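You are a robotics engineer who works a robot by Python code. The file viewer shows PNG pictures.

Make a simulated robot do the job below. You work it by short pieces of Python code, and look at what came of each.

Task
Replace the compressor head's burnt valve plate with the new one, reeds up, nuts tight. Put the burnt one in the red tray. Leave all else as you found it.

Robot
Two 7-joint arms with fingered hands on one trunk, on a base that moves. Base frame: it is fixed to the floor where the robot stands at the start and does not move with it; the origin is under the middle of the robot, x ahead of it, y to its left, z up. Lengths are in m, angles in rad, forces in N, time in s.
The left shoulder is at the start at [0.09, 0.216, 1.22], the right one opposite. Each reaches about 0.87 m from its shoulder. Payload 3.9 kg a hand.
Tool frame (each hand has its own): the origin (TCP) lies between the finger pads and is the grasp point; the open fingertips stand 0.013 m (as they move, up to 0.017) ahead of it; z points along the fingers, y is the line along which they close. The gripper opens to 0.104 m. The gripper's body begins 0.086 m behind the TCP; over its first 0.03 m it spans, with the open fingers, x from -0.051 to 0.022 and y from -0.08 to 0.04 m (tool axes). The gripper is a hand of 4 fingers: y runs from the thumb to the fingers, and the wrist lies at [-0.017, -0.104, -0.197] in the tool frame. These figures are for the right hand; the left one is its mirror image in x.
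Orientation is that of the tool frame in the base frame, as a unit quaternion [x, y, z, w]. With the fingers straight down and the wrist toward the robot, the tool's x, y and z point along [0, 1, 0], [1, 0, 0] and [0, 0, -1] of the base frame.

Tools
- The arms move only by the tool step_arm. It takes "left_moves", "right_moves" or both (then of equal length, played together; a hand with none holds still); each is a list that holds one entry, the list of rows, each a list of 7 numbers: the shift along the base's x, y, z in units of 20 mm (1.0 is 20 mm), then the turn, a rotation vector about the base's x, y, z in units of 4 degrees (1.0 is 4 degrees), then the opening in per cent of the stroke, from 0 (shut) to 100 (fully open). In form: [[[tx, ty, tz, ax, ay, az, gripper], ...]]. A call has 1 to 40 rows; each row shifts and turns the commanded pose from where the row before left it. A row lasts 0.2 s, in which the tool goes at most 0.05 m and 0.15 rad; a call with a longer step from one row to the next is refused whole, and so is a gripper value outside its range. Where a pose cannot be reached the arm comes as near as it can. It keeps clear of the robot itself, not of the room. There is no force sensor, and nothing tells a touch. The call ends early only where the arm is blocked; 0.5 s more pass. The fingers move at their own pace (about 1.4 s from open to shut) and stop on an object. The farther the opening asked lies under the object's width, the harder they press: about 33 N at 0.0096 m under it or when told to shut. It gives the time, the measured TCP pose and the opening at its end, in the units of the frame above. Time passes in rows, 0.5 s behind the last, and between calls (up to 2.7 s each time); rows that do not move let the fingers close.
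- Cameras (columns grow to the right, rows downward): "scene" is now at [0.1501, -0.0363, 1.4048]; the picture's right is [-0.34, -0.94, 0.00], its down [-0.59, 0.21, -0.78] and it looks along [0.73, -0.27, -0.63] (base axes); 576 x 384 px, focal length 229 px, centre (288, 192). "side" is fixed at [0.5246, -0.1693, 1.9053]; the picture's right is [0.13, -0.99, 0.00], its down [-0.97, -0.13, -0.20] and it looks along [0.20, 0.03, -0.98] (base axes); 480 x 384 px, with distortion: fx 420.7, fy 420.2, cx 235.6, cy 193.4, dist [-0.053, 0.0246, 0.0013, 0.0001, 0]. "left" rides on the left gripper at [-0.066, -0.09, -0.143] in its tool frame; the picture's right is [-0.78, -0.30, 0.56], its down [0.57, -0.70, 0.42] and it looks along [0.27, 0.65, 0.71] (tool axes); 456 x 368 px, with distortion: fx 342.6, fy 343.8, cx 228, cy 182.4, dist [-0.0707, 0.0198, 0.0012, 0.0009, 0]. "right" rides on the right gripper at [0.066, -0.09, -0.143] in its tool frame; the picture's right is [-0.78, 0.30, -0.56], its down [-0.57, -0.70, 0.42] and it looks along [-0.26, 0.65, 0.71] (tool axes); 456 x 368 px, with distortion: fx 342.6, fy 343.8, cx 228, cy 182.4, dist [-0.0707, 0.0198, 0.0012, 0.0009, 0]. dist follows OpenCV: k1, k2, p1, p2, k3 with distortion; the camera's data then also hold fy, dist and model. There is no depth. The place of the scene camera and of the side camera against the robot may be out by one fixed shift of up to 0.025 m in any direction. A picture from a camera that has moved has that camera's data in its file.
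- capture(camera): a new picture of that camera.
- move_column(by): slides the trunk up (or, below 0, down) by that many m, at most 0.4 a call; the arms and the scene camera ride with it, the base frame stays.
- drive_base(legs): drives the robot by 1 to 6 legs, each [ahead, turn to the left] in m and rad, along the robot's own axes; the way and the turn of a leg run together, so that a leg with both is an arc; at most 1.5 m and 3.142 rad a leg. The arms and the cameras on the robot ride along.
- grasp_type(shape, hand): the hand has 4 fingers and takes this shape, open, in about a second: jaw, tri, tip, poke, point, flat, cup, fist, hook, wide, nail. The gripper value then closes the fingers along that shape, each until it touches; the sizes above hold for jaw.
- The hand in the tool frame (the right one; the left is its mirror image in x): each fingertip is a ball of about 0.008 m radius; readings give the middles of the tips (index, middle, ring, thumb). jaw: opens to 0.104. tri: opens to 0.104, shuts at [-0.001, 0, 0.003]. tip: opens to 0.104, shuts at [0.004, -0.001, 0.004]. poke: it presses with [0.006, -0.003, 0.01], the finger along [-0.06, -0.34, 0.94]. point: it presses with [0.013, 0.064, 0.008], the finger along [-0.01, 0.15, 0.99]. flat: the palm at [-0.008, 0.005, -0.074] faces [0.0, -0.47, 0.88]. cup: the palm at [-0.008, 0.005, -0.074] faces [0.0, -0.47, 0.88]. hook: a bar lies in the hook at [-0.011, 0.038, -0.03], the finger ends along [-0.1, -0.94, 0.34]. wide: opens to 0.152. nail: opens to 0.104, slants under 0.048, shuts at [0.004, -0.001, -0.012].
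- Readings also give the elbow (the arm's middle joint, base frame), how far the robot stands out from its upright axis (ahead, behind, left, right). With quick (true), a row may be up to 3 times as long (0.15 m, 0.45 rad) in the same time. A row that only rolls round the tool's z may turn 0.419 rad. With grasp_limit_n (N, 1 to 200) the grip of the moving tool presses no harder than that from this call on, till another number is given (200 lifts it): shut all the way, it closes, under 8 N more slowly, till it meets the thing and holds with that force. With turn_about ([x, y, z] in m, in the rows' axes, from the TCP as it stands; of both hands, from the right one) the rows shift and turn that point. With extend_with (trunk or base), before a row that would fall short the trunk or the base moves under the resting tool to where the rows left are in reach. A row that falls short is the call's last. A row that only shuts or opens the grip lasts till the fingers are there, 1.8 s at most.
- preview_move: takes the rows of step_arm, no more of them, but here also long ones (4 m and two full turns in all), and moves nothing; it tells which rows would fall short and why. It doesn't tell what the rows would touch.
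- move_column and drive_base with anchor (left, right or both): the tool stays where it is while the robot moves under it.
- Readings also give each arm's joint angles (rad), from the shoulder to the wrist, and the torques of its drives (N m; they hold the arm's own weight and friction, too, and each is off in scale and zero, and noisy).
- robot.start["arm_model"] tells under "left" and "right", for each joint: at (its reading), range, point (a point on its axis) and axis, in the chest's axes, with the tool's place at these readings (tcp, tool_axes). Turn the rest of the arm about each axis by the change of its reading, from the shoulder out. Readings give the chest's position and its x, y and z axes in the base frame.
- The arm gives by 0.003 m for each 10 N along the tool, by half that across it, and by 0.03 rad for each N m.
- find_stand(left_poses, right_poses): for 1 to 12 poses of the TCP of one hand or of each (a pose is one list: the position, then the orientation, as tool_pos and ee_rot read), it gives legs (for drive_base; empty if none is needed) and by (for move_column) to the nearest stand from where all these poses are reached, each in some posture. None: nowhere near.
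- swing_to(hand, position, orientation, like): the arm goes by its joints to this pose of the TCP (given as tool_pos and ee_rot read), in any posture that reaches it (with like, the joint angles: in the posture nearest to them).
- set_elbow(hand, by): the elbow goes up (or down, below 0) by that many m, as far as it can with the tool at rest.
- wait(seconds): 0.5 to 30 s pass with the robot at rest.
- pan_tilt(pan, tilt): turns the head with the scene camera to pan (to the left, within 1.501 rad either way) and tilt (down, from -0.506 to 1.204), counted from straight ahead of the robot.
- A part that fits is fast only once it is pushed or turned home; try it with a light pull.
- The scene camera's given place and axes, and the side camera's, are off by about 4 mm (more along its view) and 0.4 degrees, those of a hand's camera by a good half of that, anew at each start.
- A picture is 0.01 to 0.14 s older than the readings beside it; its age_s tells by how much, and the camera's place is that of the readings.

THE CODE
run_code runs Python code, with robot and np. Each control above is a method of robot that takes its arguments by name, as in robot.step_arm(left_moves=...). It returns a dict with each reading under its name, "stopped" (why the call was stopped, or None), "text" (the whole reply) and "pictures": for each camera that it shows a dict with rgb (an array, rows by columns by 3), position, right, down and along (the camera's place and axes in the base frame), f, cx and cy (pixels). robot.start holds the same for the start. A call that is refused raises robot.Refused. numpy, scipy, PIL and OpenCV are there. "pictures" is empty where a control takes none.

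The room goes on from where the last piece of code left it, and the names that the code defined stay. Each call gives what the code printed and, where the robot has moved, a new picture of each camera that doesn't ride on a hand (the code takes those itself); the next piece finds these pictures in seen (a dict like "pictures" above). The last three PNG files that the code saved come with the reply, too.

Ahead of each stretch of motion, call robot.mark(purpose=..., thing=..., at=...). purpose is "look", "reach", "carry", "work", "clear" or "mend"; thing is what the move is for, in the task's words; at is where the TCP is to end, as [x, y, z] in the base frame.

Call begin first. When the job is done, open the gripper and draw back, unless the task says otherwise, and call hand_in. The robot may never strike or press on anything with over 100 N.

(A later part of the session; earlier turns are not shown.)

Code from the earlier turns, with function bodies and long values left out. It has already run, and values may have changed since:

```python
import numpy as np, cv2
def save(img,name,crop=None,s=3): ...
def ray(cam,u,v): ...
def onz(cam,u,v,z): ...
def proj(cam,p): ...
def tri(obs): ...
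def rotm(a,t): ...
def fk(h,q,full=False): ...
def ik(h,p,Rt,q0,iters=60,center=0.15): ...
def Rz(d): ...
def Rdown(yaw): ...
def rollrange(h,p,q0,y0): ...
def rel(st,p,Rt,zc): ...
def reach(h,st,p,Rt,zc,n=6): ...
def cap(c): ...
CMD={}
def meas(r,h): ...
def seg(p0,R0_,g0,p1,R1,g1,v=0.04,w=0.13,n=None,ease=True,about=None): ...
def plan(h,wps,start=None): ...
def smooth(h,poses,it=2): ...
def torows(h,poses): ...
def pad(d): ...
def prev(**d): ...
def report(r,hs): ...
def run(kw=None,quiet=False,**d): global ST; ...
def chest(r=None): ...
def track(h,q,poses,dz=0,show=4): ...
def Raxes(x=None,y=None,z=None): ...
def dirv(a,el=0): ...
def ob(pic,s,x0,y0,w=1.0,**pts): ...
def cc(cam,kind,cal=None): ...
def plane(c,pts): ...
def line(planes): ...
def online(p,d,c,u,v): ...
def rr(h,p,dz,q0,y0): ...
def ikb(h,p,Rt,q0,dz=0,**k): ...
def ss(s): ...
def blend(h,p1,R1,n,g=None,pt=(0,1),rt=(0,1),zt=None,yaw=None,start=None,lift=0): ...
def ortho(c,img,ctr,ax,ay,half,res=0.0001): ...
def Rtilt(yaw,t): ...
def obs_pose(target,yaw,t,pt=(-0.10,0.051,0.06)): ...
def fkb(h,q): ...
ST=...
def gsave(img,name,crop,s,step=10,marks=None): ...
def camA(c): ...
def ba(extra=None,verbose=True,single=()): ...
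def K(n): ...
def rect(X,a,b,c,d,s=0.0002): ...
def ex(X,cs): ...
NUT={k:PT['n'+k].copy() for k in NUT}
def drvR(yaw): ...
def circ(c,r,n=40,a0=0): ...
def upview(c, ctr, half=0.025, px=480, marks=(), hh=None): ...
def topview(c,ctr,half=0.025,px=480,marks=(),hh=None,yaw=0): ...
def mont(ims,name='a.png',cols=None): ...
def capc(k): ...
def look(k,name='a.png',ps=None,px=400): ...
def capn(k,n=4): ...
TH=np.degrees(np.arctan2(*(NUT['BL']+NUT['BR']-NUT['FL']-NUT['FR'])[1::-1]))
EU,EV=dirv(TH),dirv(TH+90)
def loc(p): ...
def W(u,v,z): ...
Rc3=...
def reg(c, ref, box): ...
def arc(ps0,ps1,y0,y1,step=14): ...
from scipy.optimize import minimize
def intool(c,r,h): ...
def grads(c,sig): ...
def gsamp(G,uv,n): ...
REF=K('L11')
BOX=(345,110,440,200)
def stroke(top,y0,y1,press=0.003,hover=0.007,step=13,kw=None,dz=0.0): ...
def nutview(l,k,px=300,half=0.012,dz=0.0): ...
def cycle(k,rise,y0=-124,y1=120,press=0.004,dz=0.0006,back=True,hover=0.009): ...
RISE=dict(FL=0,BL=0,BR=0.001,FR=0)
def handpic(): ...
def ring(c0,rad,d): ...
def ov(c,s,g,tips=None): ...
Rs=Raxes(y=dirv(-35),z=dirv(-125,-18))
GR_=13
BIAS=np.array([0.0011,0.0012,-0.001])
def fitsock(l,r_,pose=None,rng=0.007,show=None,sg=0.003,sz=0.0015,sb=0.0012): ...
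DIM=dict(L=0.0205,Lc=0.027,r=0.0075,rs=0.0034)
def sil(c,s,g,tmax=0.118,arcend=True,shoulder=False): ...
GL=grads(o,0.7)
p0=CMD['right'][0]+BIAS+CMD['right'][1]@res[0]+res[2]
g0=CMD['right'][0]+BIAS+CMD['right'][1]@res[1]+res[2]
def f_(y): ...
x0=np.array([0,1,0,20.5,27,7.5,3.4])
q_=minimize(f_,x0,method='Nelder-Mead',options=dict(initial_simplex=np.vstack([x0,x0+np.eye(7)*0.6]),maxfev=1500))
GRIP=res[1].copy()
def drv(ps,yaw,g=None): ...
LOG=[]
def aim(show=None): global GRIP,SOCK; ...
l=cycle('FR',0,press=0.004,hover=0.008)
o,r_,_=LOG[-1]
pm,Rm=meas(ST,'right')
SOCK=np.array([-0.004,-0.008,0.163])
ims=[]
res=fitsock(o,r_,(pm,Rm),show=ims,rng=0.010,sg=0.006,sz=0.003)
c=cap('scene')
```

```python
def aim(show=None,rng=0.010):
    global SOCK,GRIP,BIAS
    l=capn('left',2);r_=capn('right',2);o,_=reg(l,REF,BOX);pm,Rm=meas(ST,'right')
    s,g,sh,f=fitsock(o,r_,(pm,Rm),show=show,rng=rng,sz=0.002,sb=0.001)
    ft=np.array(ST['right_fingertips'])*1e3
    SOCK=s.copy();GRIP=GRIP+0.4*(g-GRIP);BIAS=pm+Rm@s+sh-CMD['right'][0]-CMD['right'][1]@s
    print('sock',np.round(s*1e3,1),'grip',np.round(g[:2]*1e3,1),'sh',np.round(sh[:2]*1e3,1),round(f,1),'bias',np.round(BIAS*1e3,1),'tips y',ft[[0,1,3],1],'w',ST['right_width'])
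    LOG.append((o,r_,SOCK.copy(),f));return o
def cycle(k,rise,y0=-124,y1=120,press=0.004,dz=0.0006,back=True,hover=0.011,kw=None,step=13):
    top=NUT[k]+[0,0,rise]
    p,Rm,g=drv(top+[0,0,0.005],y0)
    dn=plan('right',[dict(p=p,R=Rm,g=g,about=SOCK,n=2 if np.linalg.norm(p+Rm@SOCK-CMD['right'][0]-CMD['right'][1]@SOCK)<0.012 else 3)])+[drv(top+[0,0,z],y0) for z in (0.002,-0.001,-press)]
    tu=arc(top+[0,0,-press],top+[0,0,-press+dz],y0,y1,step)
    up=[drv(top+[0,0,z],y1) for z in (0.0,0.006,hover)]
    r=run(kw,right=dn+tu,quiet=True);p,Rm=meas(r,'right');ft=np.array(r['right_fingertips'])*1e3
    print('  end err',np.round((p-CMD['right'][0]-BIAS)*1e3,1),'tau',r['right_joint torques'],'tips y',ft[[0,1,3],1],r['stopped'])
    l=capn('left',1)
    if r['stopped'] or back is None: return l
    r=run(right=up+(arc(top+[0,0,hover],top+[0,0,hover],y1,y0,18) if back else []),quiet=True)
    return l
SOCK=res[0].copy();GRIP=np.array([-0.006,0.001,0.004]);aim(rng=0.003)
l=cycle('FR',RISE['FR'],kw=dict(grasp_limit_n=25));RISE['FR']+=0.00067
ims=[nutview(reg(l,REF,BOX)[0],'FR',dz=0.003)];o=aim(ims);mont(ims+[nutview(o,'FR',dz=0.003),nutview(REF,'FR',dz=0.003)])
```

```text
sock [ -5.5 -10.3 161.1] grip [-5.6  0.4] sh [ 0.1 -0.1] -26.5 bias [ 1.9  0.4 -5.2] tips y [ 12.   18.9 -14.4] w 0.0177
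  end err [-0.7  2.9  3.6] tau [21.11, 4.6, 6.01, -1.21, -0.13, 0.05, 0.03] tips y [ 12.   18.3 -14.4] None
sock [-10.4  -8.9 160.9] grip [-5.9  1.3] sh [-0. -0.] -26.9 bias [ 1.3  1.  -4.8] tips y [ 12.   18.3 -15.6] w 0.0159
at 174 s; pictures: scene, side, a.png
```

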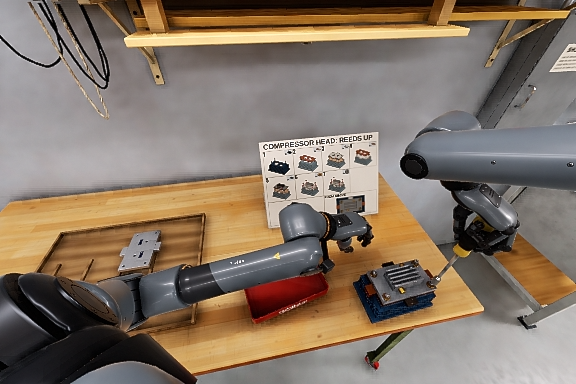

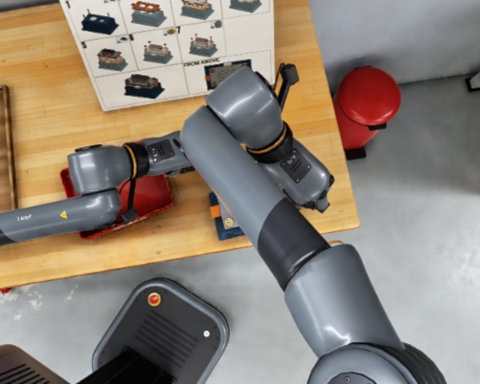

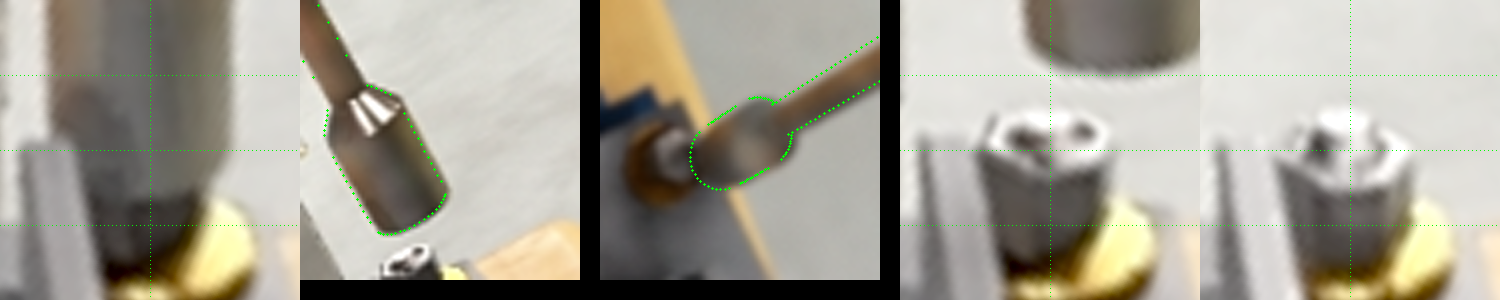

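```python
RISE['FR']=0.0014;top=NUT['FR']+[0,0,RISE['FR']];B0=BIAS.copy();B1=np.array([0.0011,0.0015,-0.0012])
p,Rm,g=drv(top+[0,0,0.005],-124)
pr=plan('right',[dict(p=p,R=Rm,g=g,about=SOCK,n=2)])+[drv(top+[0,0,z],-124) for z in (0.002,-0.001,-0.004)]
ys=np.linspace(-124,90,18)[1:]
for y in ys:
    a=np.clip((y+124)/90,0,1);BIAS=B0+(B1-B0)*a
    pr.append(drv(top+[0,0,-0.004-0.0035*np.clip((y+60)/120,0,1)],y))
def steady(k): return np.array([NUT[k][0],NUT[k][1],1.118])-Rs@np.array([0,0,0.001])
pre=steady('FR')-0.05*Rs[:,2]+[0,0,0.005]
pl=[tuple(CMD['left'])]*8+blend('left',pre,Rs,14,g=30,lift=0.012)
r=prev(left=pl,right=pr)
if 'every row' in r['text']:
    r=run(left=pl,right=pr);print(r['right_fingertips'])
    l=capn('left',1);r_=capn('right',1);s0=top+[0,0,-0.0075];dd=np.array([0,0,1.])
    gsave(l,'a.png',(130,60,456,368),3,marks=[proj(l,np.array([s0,s0+dd*0.228])),proj(l,steady('FR'))]+[proj(l,ring(s0+dd*t_,rad,dd)) for t_,rad in ((0,0.0073),(0.022,0.0073),(0.128,0.012),(0.146,0.0125))])
```

```text
every row is in reach
left fingertips at the last pose, as now bent (base frame): [[0.718, -0.237, 1.145], [0.721, -0.232, 1.127], [0.727, -0.224, 1.109], [0.69, -0.213, 1.138]]
right fingertips at the last pose, as now bent (base frame): [[0.665, -0.25, 1.191], [0.684, -0.244, 1.191], [0.705, -0.271, 1.257], [0.673, -0.277, 1.19]]
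left p [ 0.7074 -0.221   1.1379] err mm [ 0.7  0.4 -0.9] rot err deg [-0.28 -0.21  0.02] w 0.0288 
   q [0.281, 0.3, -0.454, 1.791, 1.141, -0.728, 0.661] tau [8.26, 0.72, 1.72, 9.36, -0.13, 0.73, -0.06]
right p [ 0.6741 -0.2608  1.2   ] err mm [2.1 3.  1.9] rot err deg [ 0.2  -0.39 -0.02] w 0.0165 
   q [1.532, 1.04, -1.471, 1.491, 2.47, -1.283, -1.407] tau [15.23, 3.73, 4.03, -1.05, -0.83, -0.09, -0.01]
[[0.0079, 0.0113, 0.0036], [-0.011, 0.0168, 0.0035], [-0.0305, -0.0044, -0.0646], [-0.0008, -0.0135, 0.0019]]
at 180 s; pictures: scene, side, a.png
```

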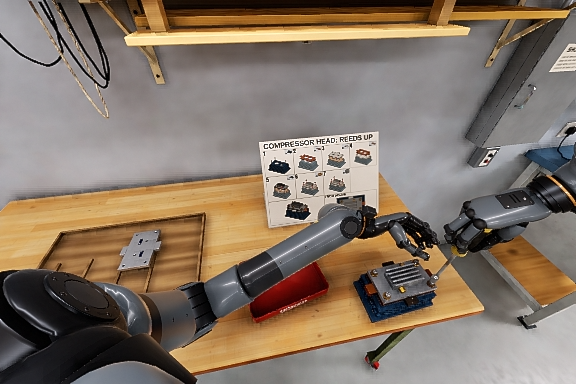

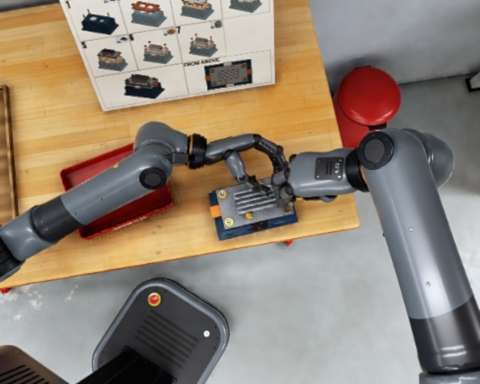

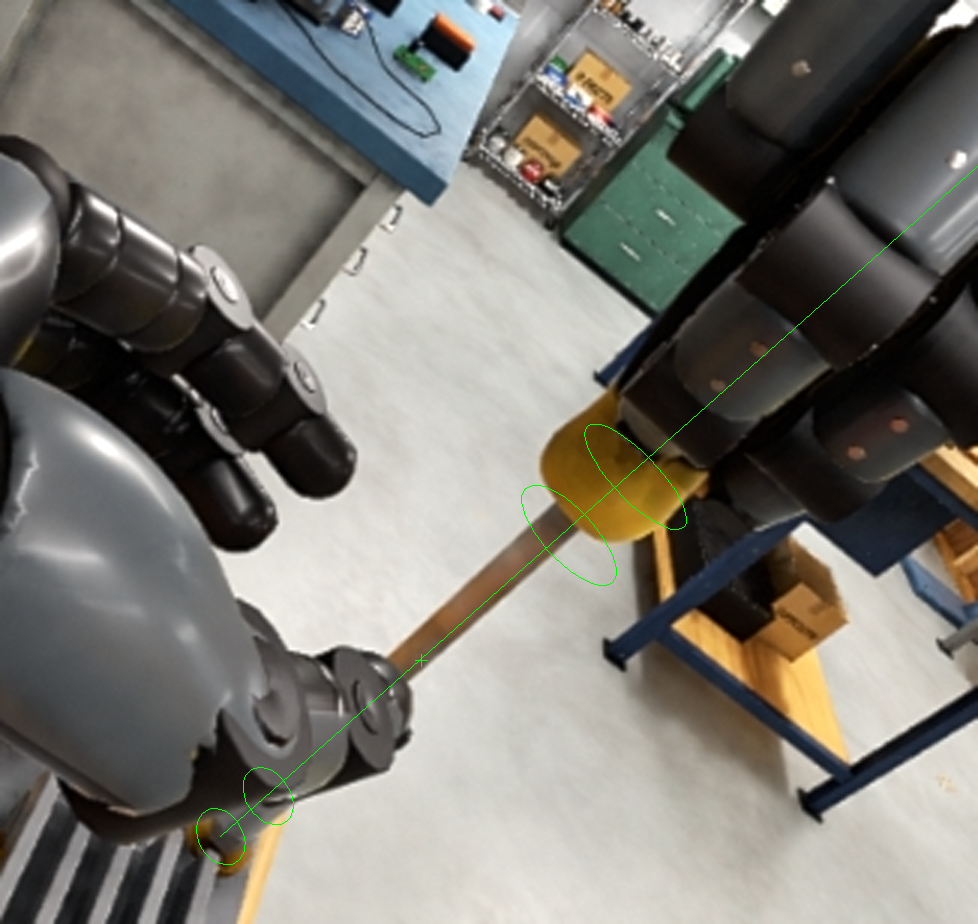

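```python
r_=capn('right',3);l=capn('left',2);pm,Rm=meas(ST,'right');S_=SOCK.copy()
SOCK=Rm.T@(NUT['FR']+[0,0,0.002]-pm);print(SOCK);ims=[]
res=fitsock(l,r_,(pm,Rm),show=ims,rng=0.004,sz=0.002);print([np.round(np.array(a)*1e3,1) for a in res[:3]],res[3]);ps=pm+Rm@res[0];print(loc(ps)-loc(NUT['FR']))
def outline(z=1.0285): return np.array([W(0.0424,0.0742,z),W(0.0424,-0.0742,z),W(-0.0424,-0.0742,z),W(-0.0424,0.0742,z),W(0.0424,0.0742,z)])
mont([ims[1],topview(r_,NUT['FR'],half=0.03,px=450,yaw=TH,marks=[outline(),circ(ps,0.0073),circ(NUT['FR']-[0,0,0.010],0.009)]),upview(l,NUT['FR'],half=0.02,px=450,marks=[circ(ps,0.0073),circ(NUT['FR']-[0,0,0.010],0.009)])])
```

```text
[-0.0082 -0.0106  0.1559]
[array([-10.2,  -9.8, 157.4]), array([-7.5,  1.2,  4. ]), array([-0.5,  0.5,  0. ])] -26.9013130404052
[0.0022 0.0001 0.0005]
at 180 s; pictures: a.png
```

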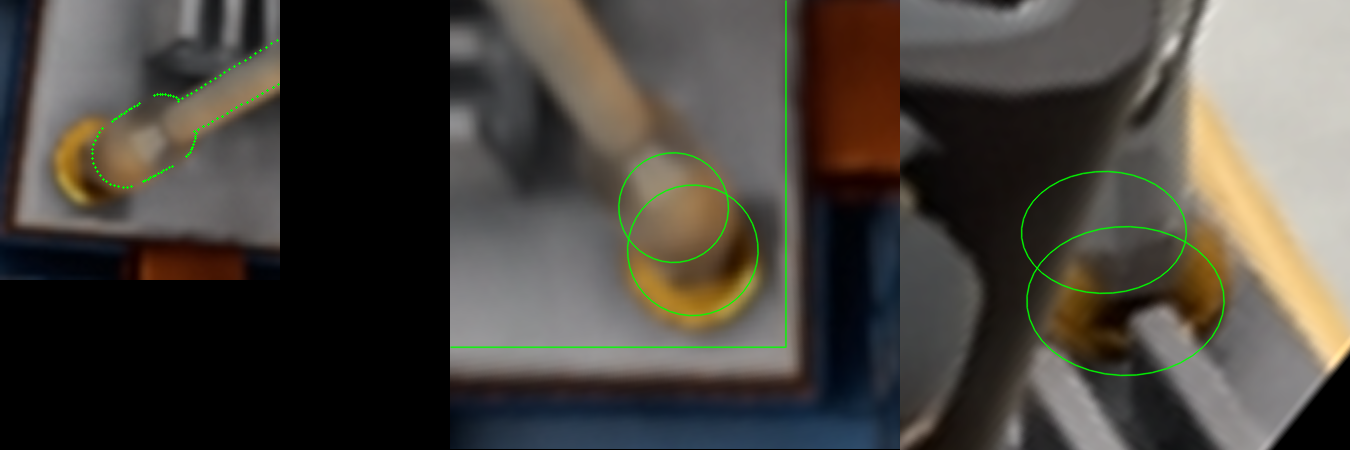

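```python
def segpts(a,b,n):
    t=np.linspace(0.06,0.94,n)[:,None];return a+(b-a)*t,np.tile((b-a)/np.linalg.norm(b-a),(n,1))
HD=dict(fu=0.0018,fv=0.0408,fz=1.0545,hu=0.042,hv=0.074,hz=1.0283,wr=0.0093,wz=1.0312)
def headedges():
    out=[];h=HD
    for u in (-0.02,-0.01,0,0.01,0.02):
        for s in (-1,1):
            out.append(segpts(W(u+s*h['fu'],-h['fv'],h['fz']),W(u+s*h['fu'],h['fv'],h['fz']),10))
            out.append(segpts(W(u-0.001,s*h['fv'],h['fz']),W(u+0.001,s*h['fv'],h['fz']),5))
    for s in (-1,1):
        out.append(segpts(W(s*h['hu'],-h['hv'],h['hz']),W(s*h['hu'],h['hv'],h['hz']),24))
        out.append(segpts(W(-h['hu'],s*h['hv'],h['hz']),W(h['hu'],s*h['hv'],h['hz']),30))
    a=np.linspace(0,2*np.pi,28,endpoint=False)
    for k in NUT: out.append((np.array([NUT[k][0],NUT[k][1],h['wz']])+h['wr']*np.c_[np.cos(a),np.sin(a),0*a],np.c_[-np.sin(a),np.cos(a),0*a]))
    return np.vstack([o[0] for o in out]),np.vstack([o[1] for o in out])
def escore(G,c,Pp,T,cap_=12):
    uv=proj(c,Pp);tt=proj(c,Pp+T*1e-4)-uv;tt/=np.linalg.norm(tt,axis=1)[:,None]
    return np.minimum(gsamp(G,uv,np.c_[-tt[:,1],tt[:,0]]),cap_).mean()
def fitcam(c,edges=None,rng=0.003,sig=0.9):
    Pp,T=edges or headedges();uv=proj(c,Pp);ok=(uv[:,0]>4)&(uv[:,0]<452)&(uv[:,1]>4)&(uv[:,1]<364);Pp,T=Pp[ok],T[ok];G=grads(c,sig)
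    f=lambda y:-escore(G,c,Pp-np.r_[y*1e-3,0],T,25)
    gs=np.arange(-rng,rng+1e-9,0.0005)*1e3;b=min(((f(np.array([a,b_])),a,b_) for a in gs for b_ in gs))
    o_=minimize(f,np.array(b[1:]),method='Nelder-Mead',options=dict(initial_simplex=np.array(b[1:])+np.array([[0,0],[.4,0],[0,.4]]),xatol=0.02))
    d=np.r_[o_.x*1e-3,0];o=dict(c);o['position']=c['position']+d;return o,d,-o_.fun
def dots(c,Pp,crop,s):
    a=cv2.resize(c['rgb'][crop[1]:crop[3],crop[0]:crop[2]],None,fx=s,fy=s,interpolation=cv2.INTER_CUBIC).copy()
    for q in proj(c,Pp): cv2.circle(a,(int((q[0]-crop[0])*s),int((q[1]-crop[1])*s)),1,(0,255,0),-1)
    return a
ims=[]
for c in (r_,LOG[-1][1],Rc3,K('R10')):
    o,d,f=fitcam(c);print(np.round(np.array([d@EU,d@EV])*1e3,2),f);ims.append(dots(o,headedges()[0],(40,215,200,368),2.4))
mont(ims)
```

```text
[ 1.3  -0.52] 16.25515650479953
[0.18 2.79] 19.169310406613224
[1.26 0.29] 18.184214443490152
[-0.02  0.07] 21.086823211797984
at 180 s; pictures: a.png
```

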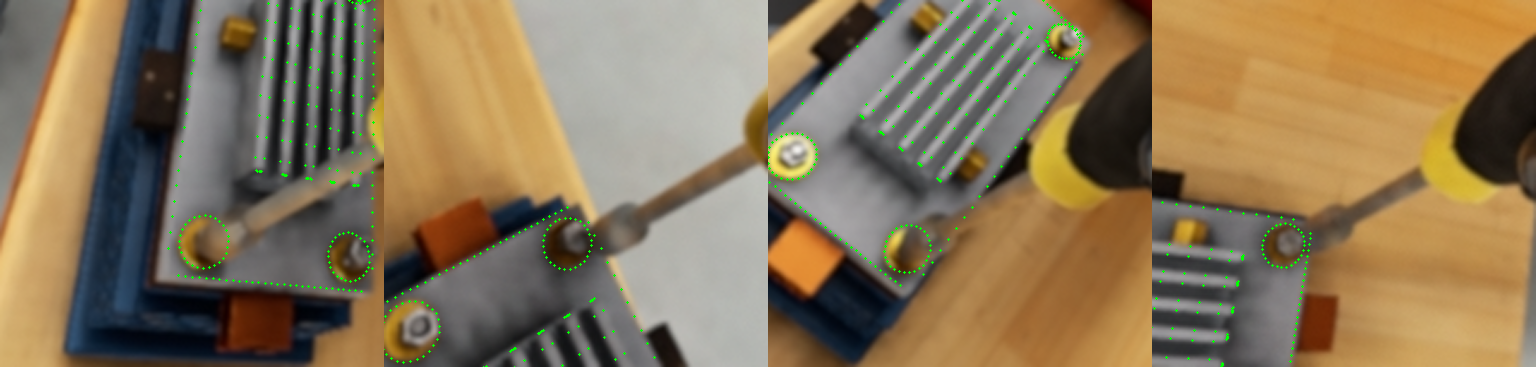

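```python
SOCK=res[0].copy();GRIP=res[1].copy();BIAS=B1.copy()
def aim(show=None,rng=0.008,k=None,useref=False):
    global SOCK,GRIP,BIAS
    l=capn('left',2);r_=capn('right',2);pm,Rm=meas(ST,'right')
    rc,d,fc=fitcam(r_,rng=0.004);pm=pm+d
    if useref: l,_=reg(l,REF,BOX)
    s,g,sh,f=fitsock(l,r_,(pm,Rm),show=show,rng=rng,sz=0.002,sb=0.0012)
    ft=np.array(ST['right_fingertips'])*1e3
    SOCK=s.copy();GRIP=GRIP+0.4*(g-GRIP);ps=pm+Rm@s+(0.4*sh if useref else 0);BIAS=ps-CMD['right'][0]-CMD['right'][1]@s
    print('sock',np.round(s*1e3,1),'grip',np.round(g[:2]*1e3,1),'sh',np.round(sh[:2]*1e3,1),round(f,1),'camfix',np.round(d[:2]*1e3,1),round(fc,1),'bias',np.round(BIAS*1e3,1),'tips y',ft[[0,1,3],1],'w',ST['right_width'])
    if k:
        print('  socket from nut (u,v,z) mm',np.round((loc(ps)-loc(NUT[k]))*1e3,1))
        if show is not None: show.append(topview(rc,NUT[k],half=0.022,px=280,yaw=TH,marks=[outline(),circ(ps,0.0073),circ(NUT[k]-[0,0,0.0103],0.0093)]))
    LOG.append((l,r_,SOCK.copy(),f));return l
top=NUT['FR']+[0,0,0.002]
pr=[drv(top+[0,0,z],90) for z in (-0.001,0.005)]+arc(top+[0,0,0.005],top+[0,0,0.005],90,0,18)
r=run(right=pr);ims=[];aim(ims,k='FR');mont(ims)
```

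```text
Traceback (most recent call last):
  File "code69", line 18, in <module>
    r=run(right=pr);ims=[];aim(ims,k='FR');mont(ims)
  File "code9", line 48, in run
    r=robot.step_arm(**{h+'_moves':[torows(h,v[i:i+40])] for h,v in d.items()},**(kw or {}));ST=r
Refused: row 5 steps farther than a row can; nothing moved
at 180 s; pictures: scene, side
```

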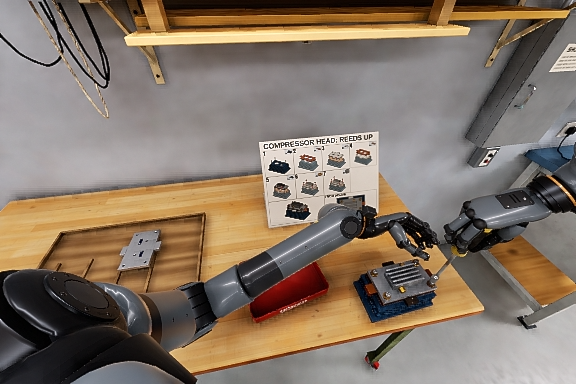

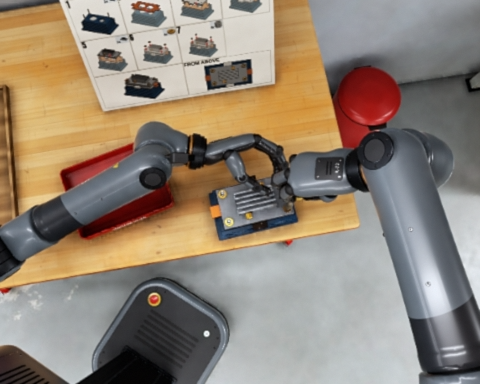

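```python
pr=[drv(top+[0,0,z],90) for z in (-0.001,0.005)]+arc(top+[0,0,0.005],top+[0,0,0.005],90,0,9)
r=run(right=pr);ims=[];aim(ims,k='FR');mont(ims)
```

```text
right p [ 0.6784 -0.2528  1.2019] err mm [ 2.2  2.4 -5.8] rot err deg [-0.12  0.14 -0.25] w 0.0154 
   q [1.768, 1.353, -1.976, 2.258, 0.819, -0.627, 1.29] tau [15.6, 2.73, 7.53, -1.66, -1.14, 0.3, 0.11]
sock [-15.3 -14.9 158.3] grip [-5.8  0.4] sh [ 0.4 -0.2] -27.2 camfix [-1.   1.2] 18.1 bias [ 0.7  3.3 -5.8] tips y [ 11.9  16.  -13.6] w 0.0154
  socket from nut (u,v,z) mm [-6.2 -1.1  1.1]
at 183 s; pictures: scene, side, a.png
```

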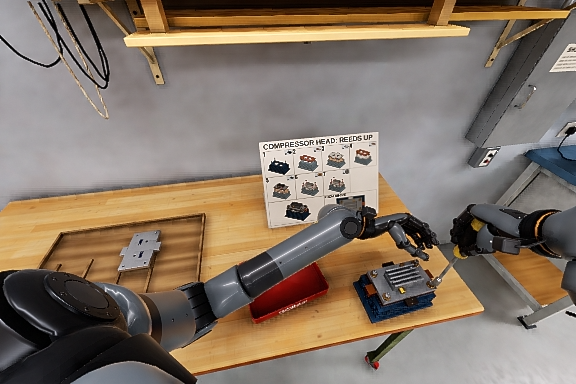

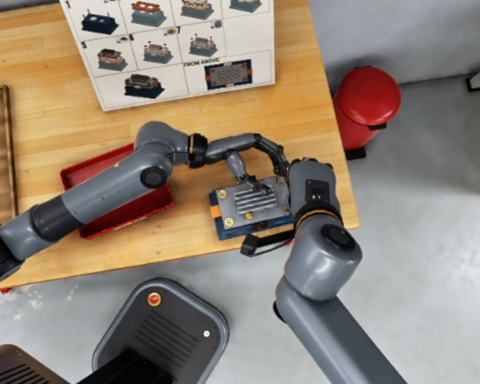

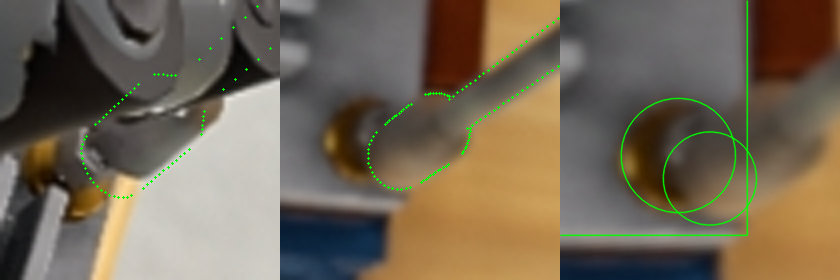

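```python
p0_=CMD['right'][0].copy()
p,Rm,g=drv(top+[0,0,0.004],0)
pr=plan('right',[dict(d=[0,0,0.005],n=2),dict(p=p,R=Rm,about=SOCK,n=3)])
r=run(right=pr);ims=[];aim(ims,k='FR');mont(ims)
```

```text
right p [ 0.6787 -0.2567  1.2075] err mm [ 1.9  1.2 -5.4] rot err deg [-0.21  0.01 -0.01] w 0.0147 
   q [1.745, 1.389, -1.962, 2.264, 0.792, -0.583, 1.3] tau [16.54, 3.14, 7.6, -1.6, -1.16, 0.45, 0.1]
sock [-14.7 -12.7 159.5] grip [-7.3  2.1] sh [0.6 0.8] -26.7 camfix [-1.1  2. ] 18.4 bias [ 0.7  2.6 -5.4] tips y [ 13.2  16.  -13.8] w 0.0147
  socket from nut (u,v,z) mm [ 2.1 -0.9  5.4]
at 185 s; pictures: scene, side, a.png
```

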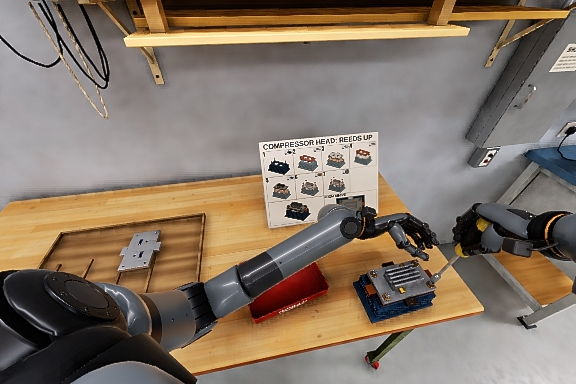

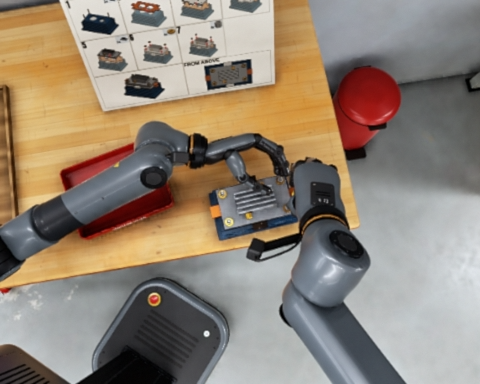

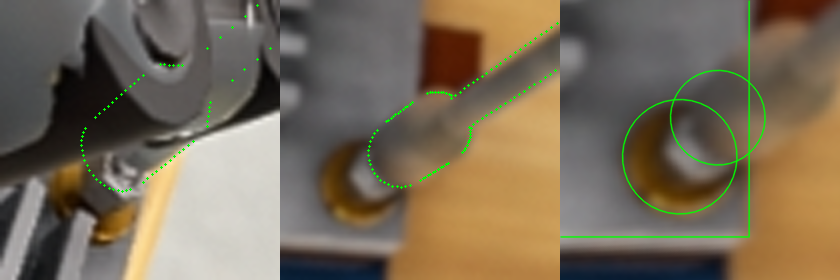

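```python
p,Rm,g=drv(top+[0,0,0.002],0)
pr=plan('right',[dict(p=p,R=Rm,about=SOCK,n=2)])+[drv(top+[0,0,z],0) for z in (0.0,-0.002)]+[drv(top+[0,0,-0.002-0.002*y/70],y) for y in np.linspace(0,70,10)[1:]]
r=run(right=pr);B_=BIAS.copy();ims=[];aim(ims,k='FR',rng=0.004);mont(ims)
```

```text
right p [ 0.673  -0.2612  1.2007] err mm [ 1.9  1.8 -4.8] rot err deg [0.03 0.06 0.06] w 0.0133 
   q [1.541, 1.178, -1.518, 1.67, 2.459, -1.014, -1.126] tau [20.79, 6.06, 8.57, -2.11, 0.08, 0.32, 0.16]
sock [-12.6 -13.1 159.7] grip [-7.5  1.1] sh [-1.1  0.7] -27.4 camfix [ 0.2 -0.1] 16.4 bias [ 1.9  1.8 -4.8] tips y [ 12.2  16.  -13.8] w 0.0133
  socket from nut (u,v,z) mm [-0.9 -0.  -1.5]
at 188 s; pictures: scene, side, a.png
```

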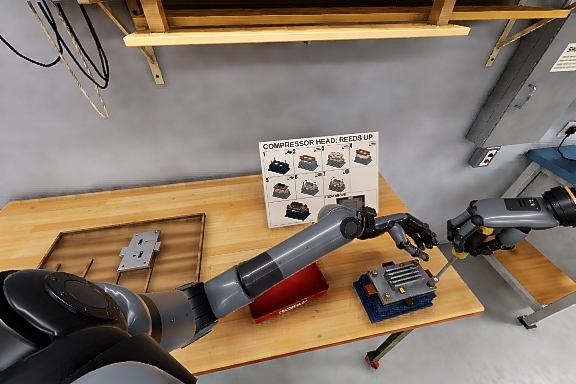

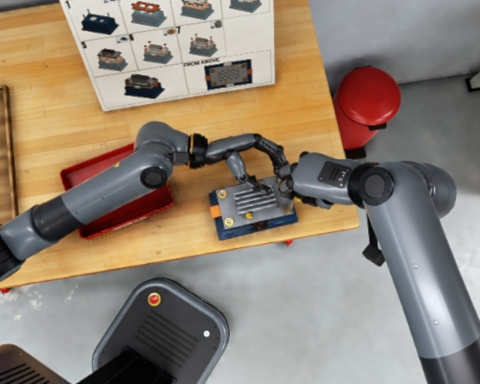

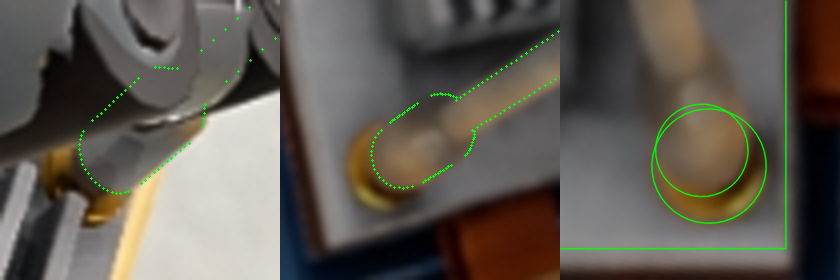

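```python
pr=[drv(NUT['FR']+[0,0,z],y) for z,y in ((-0.003,77),(-0.0045,84),(-0.006,88),(-0.0065,90))]
pl=plan('left',[dict(p=steady('FR'),n=4)])
r=run(right=pr,left=pl)
r=run(dict(grasp_limit_n=5),left=plan('left',[dict(g=0,n=1)]));print(r['left_fingertips']);report(r,['right'])
l=capn('left',1);r_=capn('right',1);s0=NUT['FR']+[0,0,-0.0065];dd=np.array([0,0,1.])
def steadypic(s0,name='a.png'):
    l=capn('left',1);r_=capn('right',1);dd=np.array([0,0,1.]);crop=(150,100,456,368)
    a=dots(l,np.vstack([s0+np.linspace(0,0.228,60)[:,None]*dd]+[ring(s0+dd*t_,rad,dd) for t_,rad in ((0,0.0073),(0.128,0.012),(0.146,0.0125))]),crop,1.7)
    b=dots(r_,np.vstack([ring(s0+dd*t_,rad,dd) for t_,rad in ((0,0.0073),(0.128,0.012),(0.146,0.0125),(0.213,0.0155))]),(60,170,300,368),2.3)
    if name: mont([a,b],name)
    return [a,b]
steadypic(s0);
```

```text
right p [ 0.6713 -0.2624  1.1946] err mm [ 1.4  2.2 -5.9] rot err deg [ 0.01  0.08 -0.23] w 0.0143 
   q [1.504, 1.04, -1.456, 1.477, 2.482, -1.297, -1.421] tau [21.96, 5.62, 8.23, -1.5, 0.17, 0.19, 0.14]
left p [ 0.6806 -0.2605  1.1182] err mm [ 1.2 -0.2 -0.1] rot err deg [-0.12 -0.31 -0.05] w 0.0288 
   q [0.293, 0.227, -0.55, 1.721, 1.044, -0.642, 0.689] tau [8.1, 0.07, 1.46, 9.74, -0.1, 0.69, -0.08]
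left p [ 0.6811 -0.2613  1.1168] err mm [ 1.7 -1.  -1.5] rot err deg [-0.12 -0.31 -0.05] w 0.0004 
   q [0.293, 0.225, -0.552, 1.719, 1.04, -0.641, 0.691] tau [7.82, 0.1, 0.98, 9.6, 0.06, 0.44, -0.1]
[[-0.0073, 0.0072, 0.0059], [0.0118, 0.0079, 0.0038], [0.0298, 0.0027, 0.0013], [0.0002, -0.0113, 0.0028]]
right p [ 0.6715 -0.2622  1.1945] err mm [ 1.6  2.4 -6. ] rot err deg [ 0.13 -0.04 -0.12] w 0.0138 
   q [1.504, 1.04, -1.456, 1.478, 2.482, -1.295, -1.419] tau [21.67, 6.4, 8.26, -2.23, 0.01, 0.19, 0.08]
at 191 s; pictures: scene, side, a.png
```

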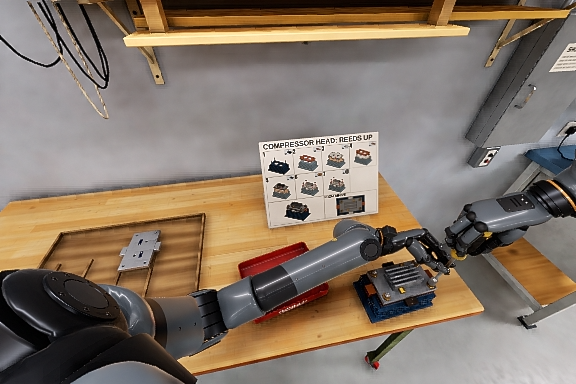

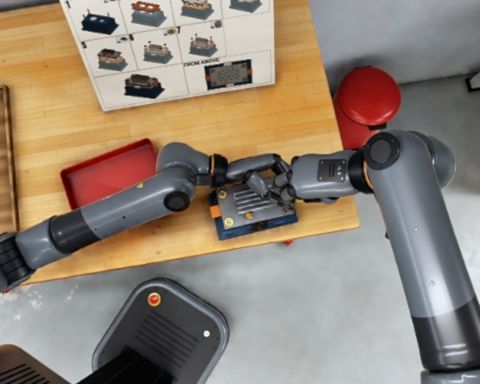

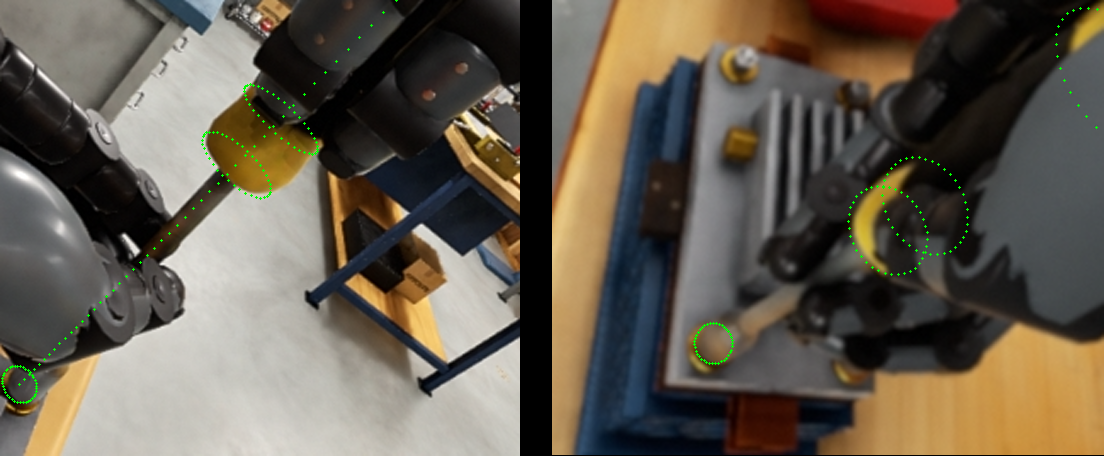

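```python
def hand(k,yaw,zs,g,L=0.188):
    Rm=Rdown(yaw);return (np.array([NUT[k][0],NUT[k][1],zs+L])-Rm@np.array([-0.001,0,0])-BIAS,Rm,g)
def harc(k,y0,y1,zs,g,step=13,L=0.188,dz=0):
    n=int(np.ceil(abs(y1-y0)/step))+1;w=np.r_[0.5,np.ones(n-2),0.5] if n>=3 else np.ones(n);s=np.cumsum(w)/w.sum()
    return [hand(k,y0+(y1-y0)*a,zs+dz*a,g,L) for a in s]
BIAS=np.array([0.0010,0.0029,-0.0055]);ZS=s0[2]
p,Rm,g=hand('FR',90,ZS,44)
pr=plan('right',[dict(g=44,n=1),dict(p=p,R=Rm,n=4)])+harc('FR',90,-90,ZS,44,18)
r=run(dict(grasp_limit_n=200),right=pr);print(r['left_fingertips'],r['left_width'])
im=steadypic(s0,None);r_=capn('right',2);rc,d,fc=fitcam(r_);print(d,fc)
mont(im+[topview(rc,[NUT['FR'][0],NUT['FR'][1],ZS+0.218],half=0.03,px=400,marks=[circ([NUT['FR'][0],NUT['FR'][1],ZS+0.218],0.0155)])])
```

```text
right p [ 0.6808 -0.2627  1.2226] err mm [ 2.   1.3 -6. ] rot err deg [-0.34 -0.23  0.11] w 0.0452 
   q [1.918, 0.855, -1.845, 1.962, 1.496, -1.62, 2.545] tau [19.53, 4.39, 6.48, -3.54, -1.44, -0.78, 0.06]
[[-0.0076, 0.0059, 0.0054], [0.0118, 0.0079, 0.0038], [0.0305, 0.0023, -0.0008], [0.0001, -0.0125, 0.0032]] 0.0003
[0.0007 0.0021 0.    ] 11.895809954835519
at 196 s; pictures: scene, side, a.png
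```

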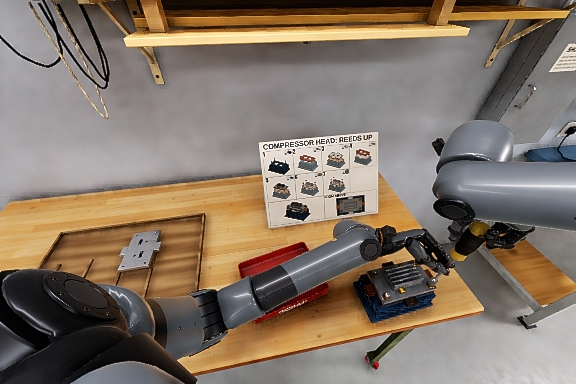

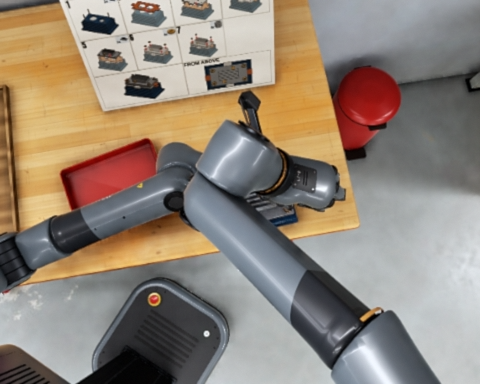

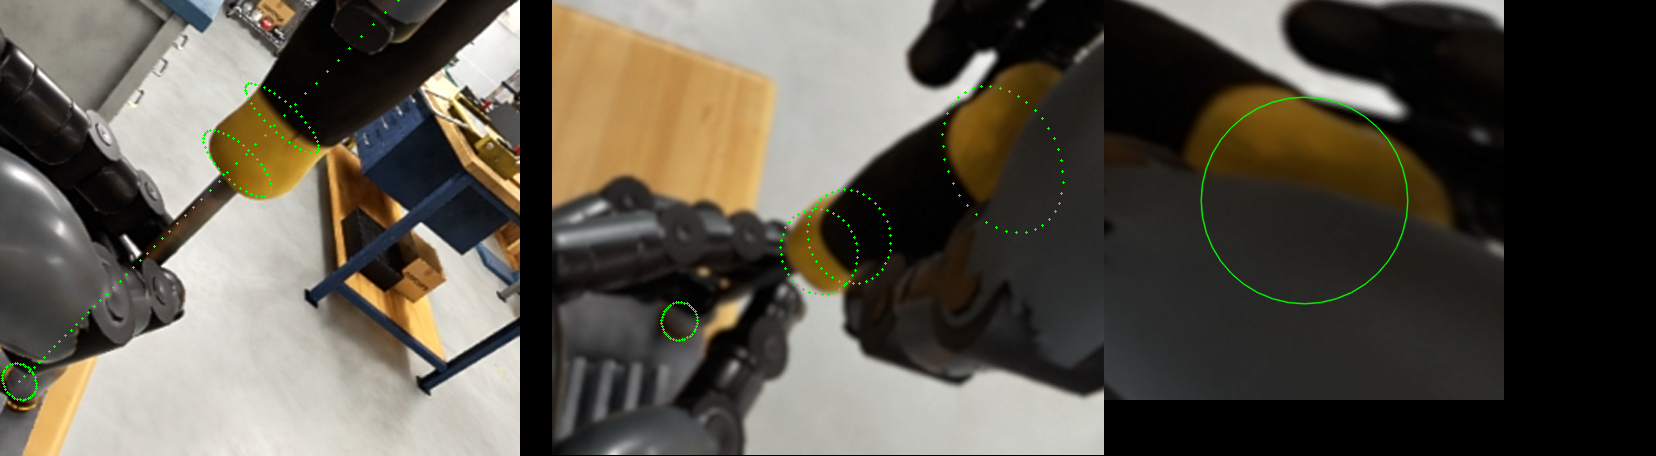

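```python
c=capn('scene',3);l=capn('left',2);ctr=np.array([NUT['FR'][0],NUT['FR'][1],ZS+0.2]);print(np.degrees(np.arctan2(*(c['position']-ctr)[1::-1])),np.degrees(np.arctan2(*(l['position']-ctr)[1::-1])))
g_=lambda im:(255*(im/255.)**0.6).astype(np.uint8)
mont([g_(upview(c,ctr,half=0.04,px=400)),g_(upview(l,ctr-[0,0,0.05],half=0.04,px=400))])
```

```text
133.37083109572873 92.51232163140962
at 196 s; pictures: a.png
```

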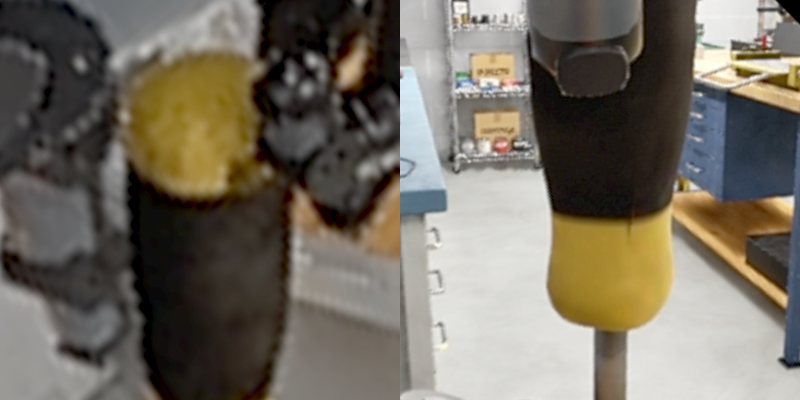

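```python
Y0=-107
def turn(k,y0,y1,zs,L=0.188,gq=12,step=13):
    pr=[hand(k,y0,zs,gq,L)]+harc(k,y0,y1,zs,gq,step,L)
    r=run(right=pr,quiet=True);p,Rm=meas(r,'right');ft=np.array(r['right_fingertips'])*1e3;fl=np.array(r['left_fingertips'])*1e3
    print('turn: err',np.round((p-CMD['right'][0]-BIAS)*1e3,1),'tau',r['right_joint torques'],'tips',ft[[0,1,3],1],'w',r['right_width'],'| left',fl[:,1],r['left_width'],r['stopped'])
    return r
def rewind(k,y1,y0,zs,L=0.188):
    pr=[hand(k,y1,zs,42,L)]+harc(k,y1,y0,zs,42,18,L)
    r=run(right=pr,quiet=True);p,Rm=meas(r,'right');fl=np.array(r['left_fingertips'])*1e3
    print('back: err',np.round((p-CMD['right'][0]-BIAS)*1e3,1),'| left',fl[:,1],r['left_width'],r['stopped']);return r
r=run(right=harc('FR',-90,Y0,ZS,42),left=plan('left',[dict(d=[0.0016,0,0],n=2)]),quiet=True)
im=steadypic(s0,None)
turn('FR',Y0,Y0+180,ZS);im+=steadypic(s0,None);mont(im,cols=2);print(ST['clock'])
```

```text
turn: err [ 1.5 -2.  -0.5] tau [20.27, 4.83, 8.99, -2.88, -0.41, 0.91, 0.05] tips [ 17.6  20.  -20.4] w 0.023 | left [  7.9   7.9   0.1 -12. ] 0.0003 None
202.1
at 202 s; pictures: scene, side, a.png
```

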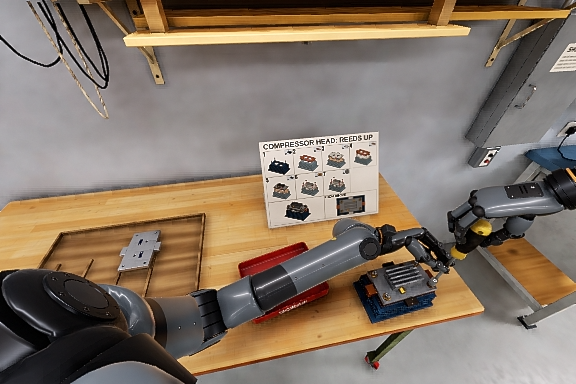

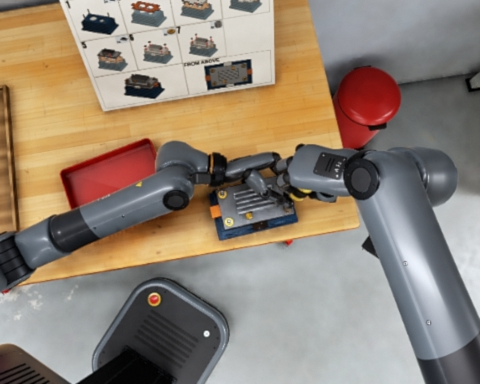

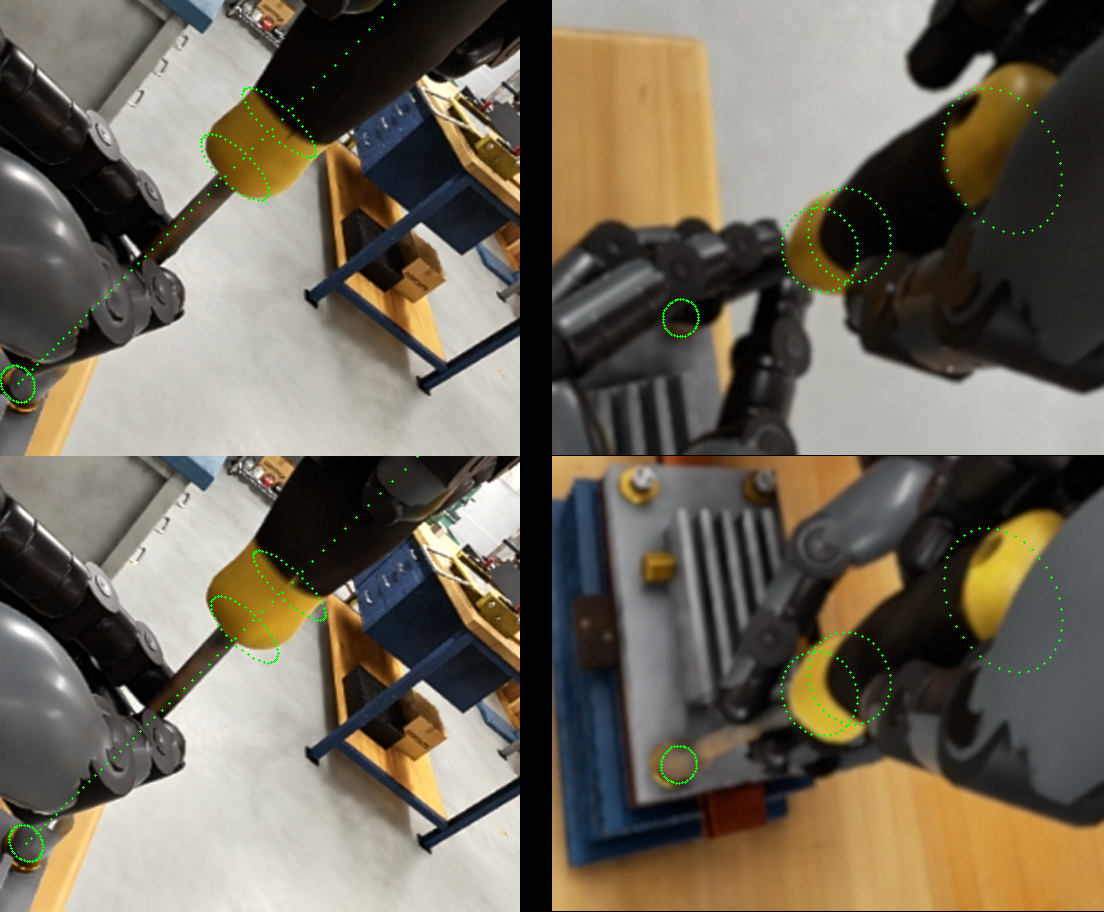

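```python
def leftok(r):
    fl=np.array(r['left_fingertips']);return max(fl[0,1],fl[1,1])-fl[3,1]>0.0178
im=[]
for i in range(2):
    if not leftok(ST): print('left?');break
    r=rewind('FR',Y0+180,Y0,ZS);im+=steadypic(s0,None)
    if r['stopped'] or not leftok(r): break
    r=turn('FR',Y0,Y0+180,ZS)
    if r['stopped']: break
mont([cv2.resize(a,None,fx=0.75,fy=0.75) for a in im])
```

```text
back: err [ 0.  -1.2  0.6] | left [  6.9   7.9   0.1 -12. ] 0.0003 None
turn: err [ 1.1 -1.6 -0.4] tau [20.35, 5.17, 8.79, -3.31, -0.48, 0.8, -0.04] tips [ 18.   21.  -18.7] w 0.0215 | left [  7.9   9.4  -1.7 -10. ] 0.0003 None
back: err [ 0.9 -0.9  0.9] | left [  5.2   7.7  -1.3 -10.8] 0.0003 None
turn: err [ 0.6 -2.   0.3] tau [19.72, 4.26, 7.87, -3.02, -0.46, 0.53, 0.06] tips [ 18.8  20.  -21.7] w 0.0211 | left [  7.    8.2  -0.8 -10.8] 0.0003 None
at 218 s; pictures: scene, side, a.png
```

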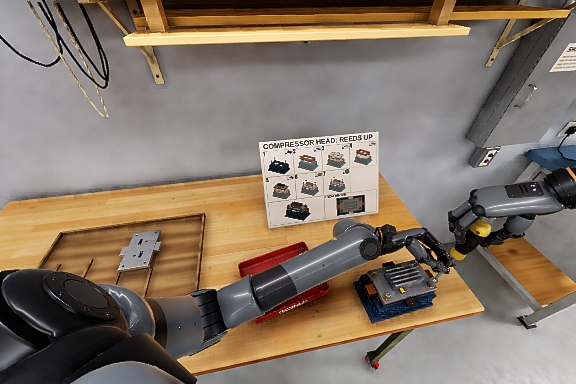

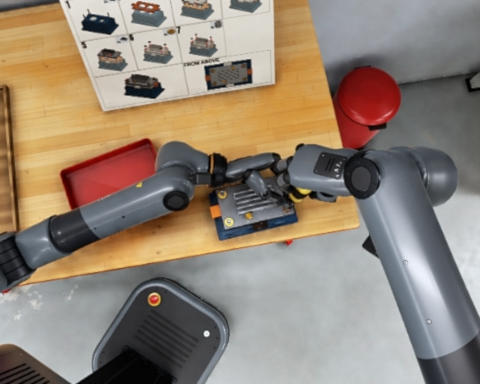

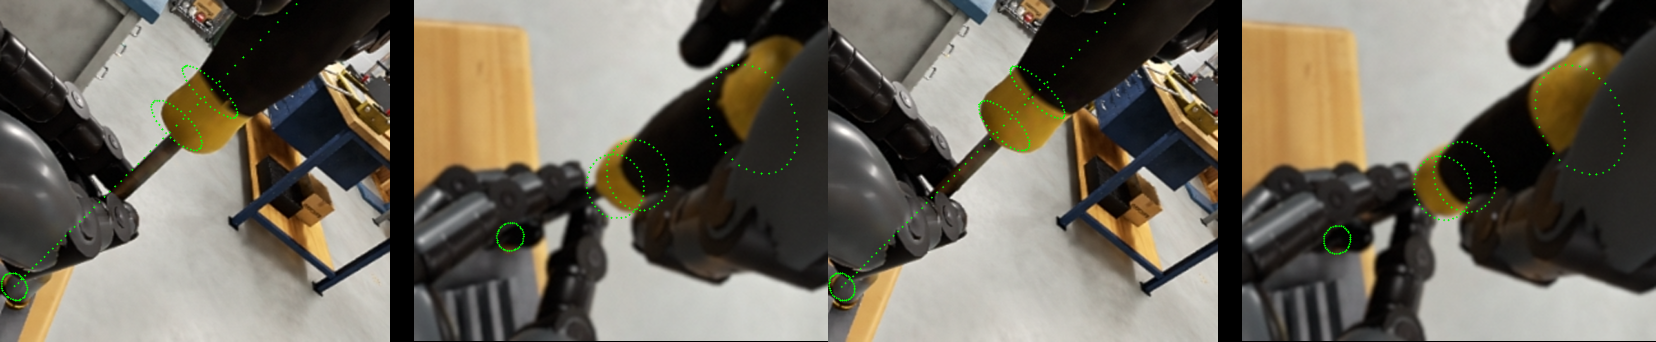

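```python
im=[]
def capview():
    r_=capn('right',1);a=cv2.resize(r_['rgb'][175:310,145:290],None,fx=2,fy=2,interpolation=cv2.INTER_CUBIC);return (255*(a/255.)**0.7).astype(np.uint8)
im.append(capview())
for i in range(2):
    if not leftok(ST): print('left?');break
    r=rewind('FR',Y0+180,Y0,ZS);im.append(capview())
    if r['stopped'] or not leftok(r): break
    r=turn('FR',Y0,Y0+180,ZS);im.append(capview())
    if r['stopped']: break
mont(im);steadypic(s0,'b.png');
```

```text
back: err [ 1.3 -2.4  0.3] | left [  7.1   8.6  -0.8 -10.8] 0.0011 None
turn: err [ 0.  -0.8  1.3] tau [19.8, 4.2, 8.21, -2.98, -0.27, 0.71, 0.09] tips [ 19.4  20.2 -20.6] w 0.0245 | left [  7.1   7.5  -0.5 -10.8] 0.0 None
back: err [ 0.3 -1.4  0.6] | left [  7.1   7.5  -1.  -10.8] 0.0009 None
turn: err [ 1.5 -0.8  1.4] tau [21.15, 4.65, 8.73, -3.08, -0.42, 0.59, 0.11] tips [ 17.3  21.1 -20.9] w 0.0228 | left [  6.8   7.5  -1.1 -10.8] 0.0001 None
at 235 s; pictures: scene, side, a.png, b.png
```

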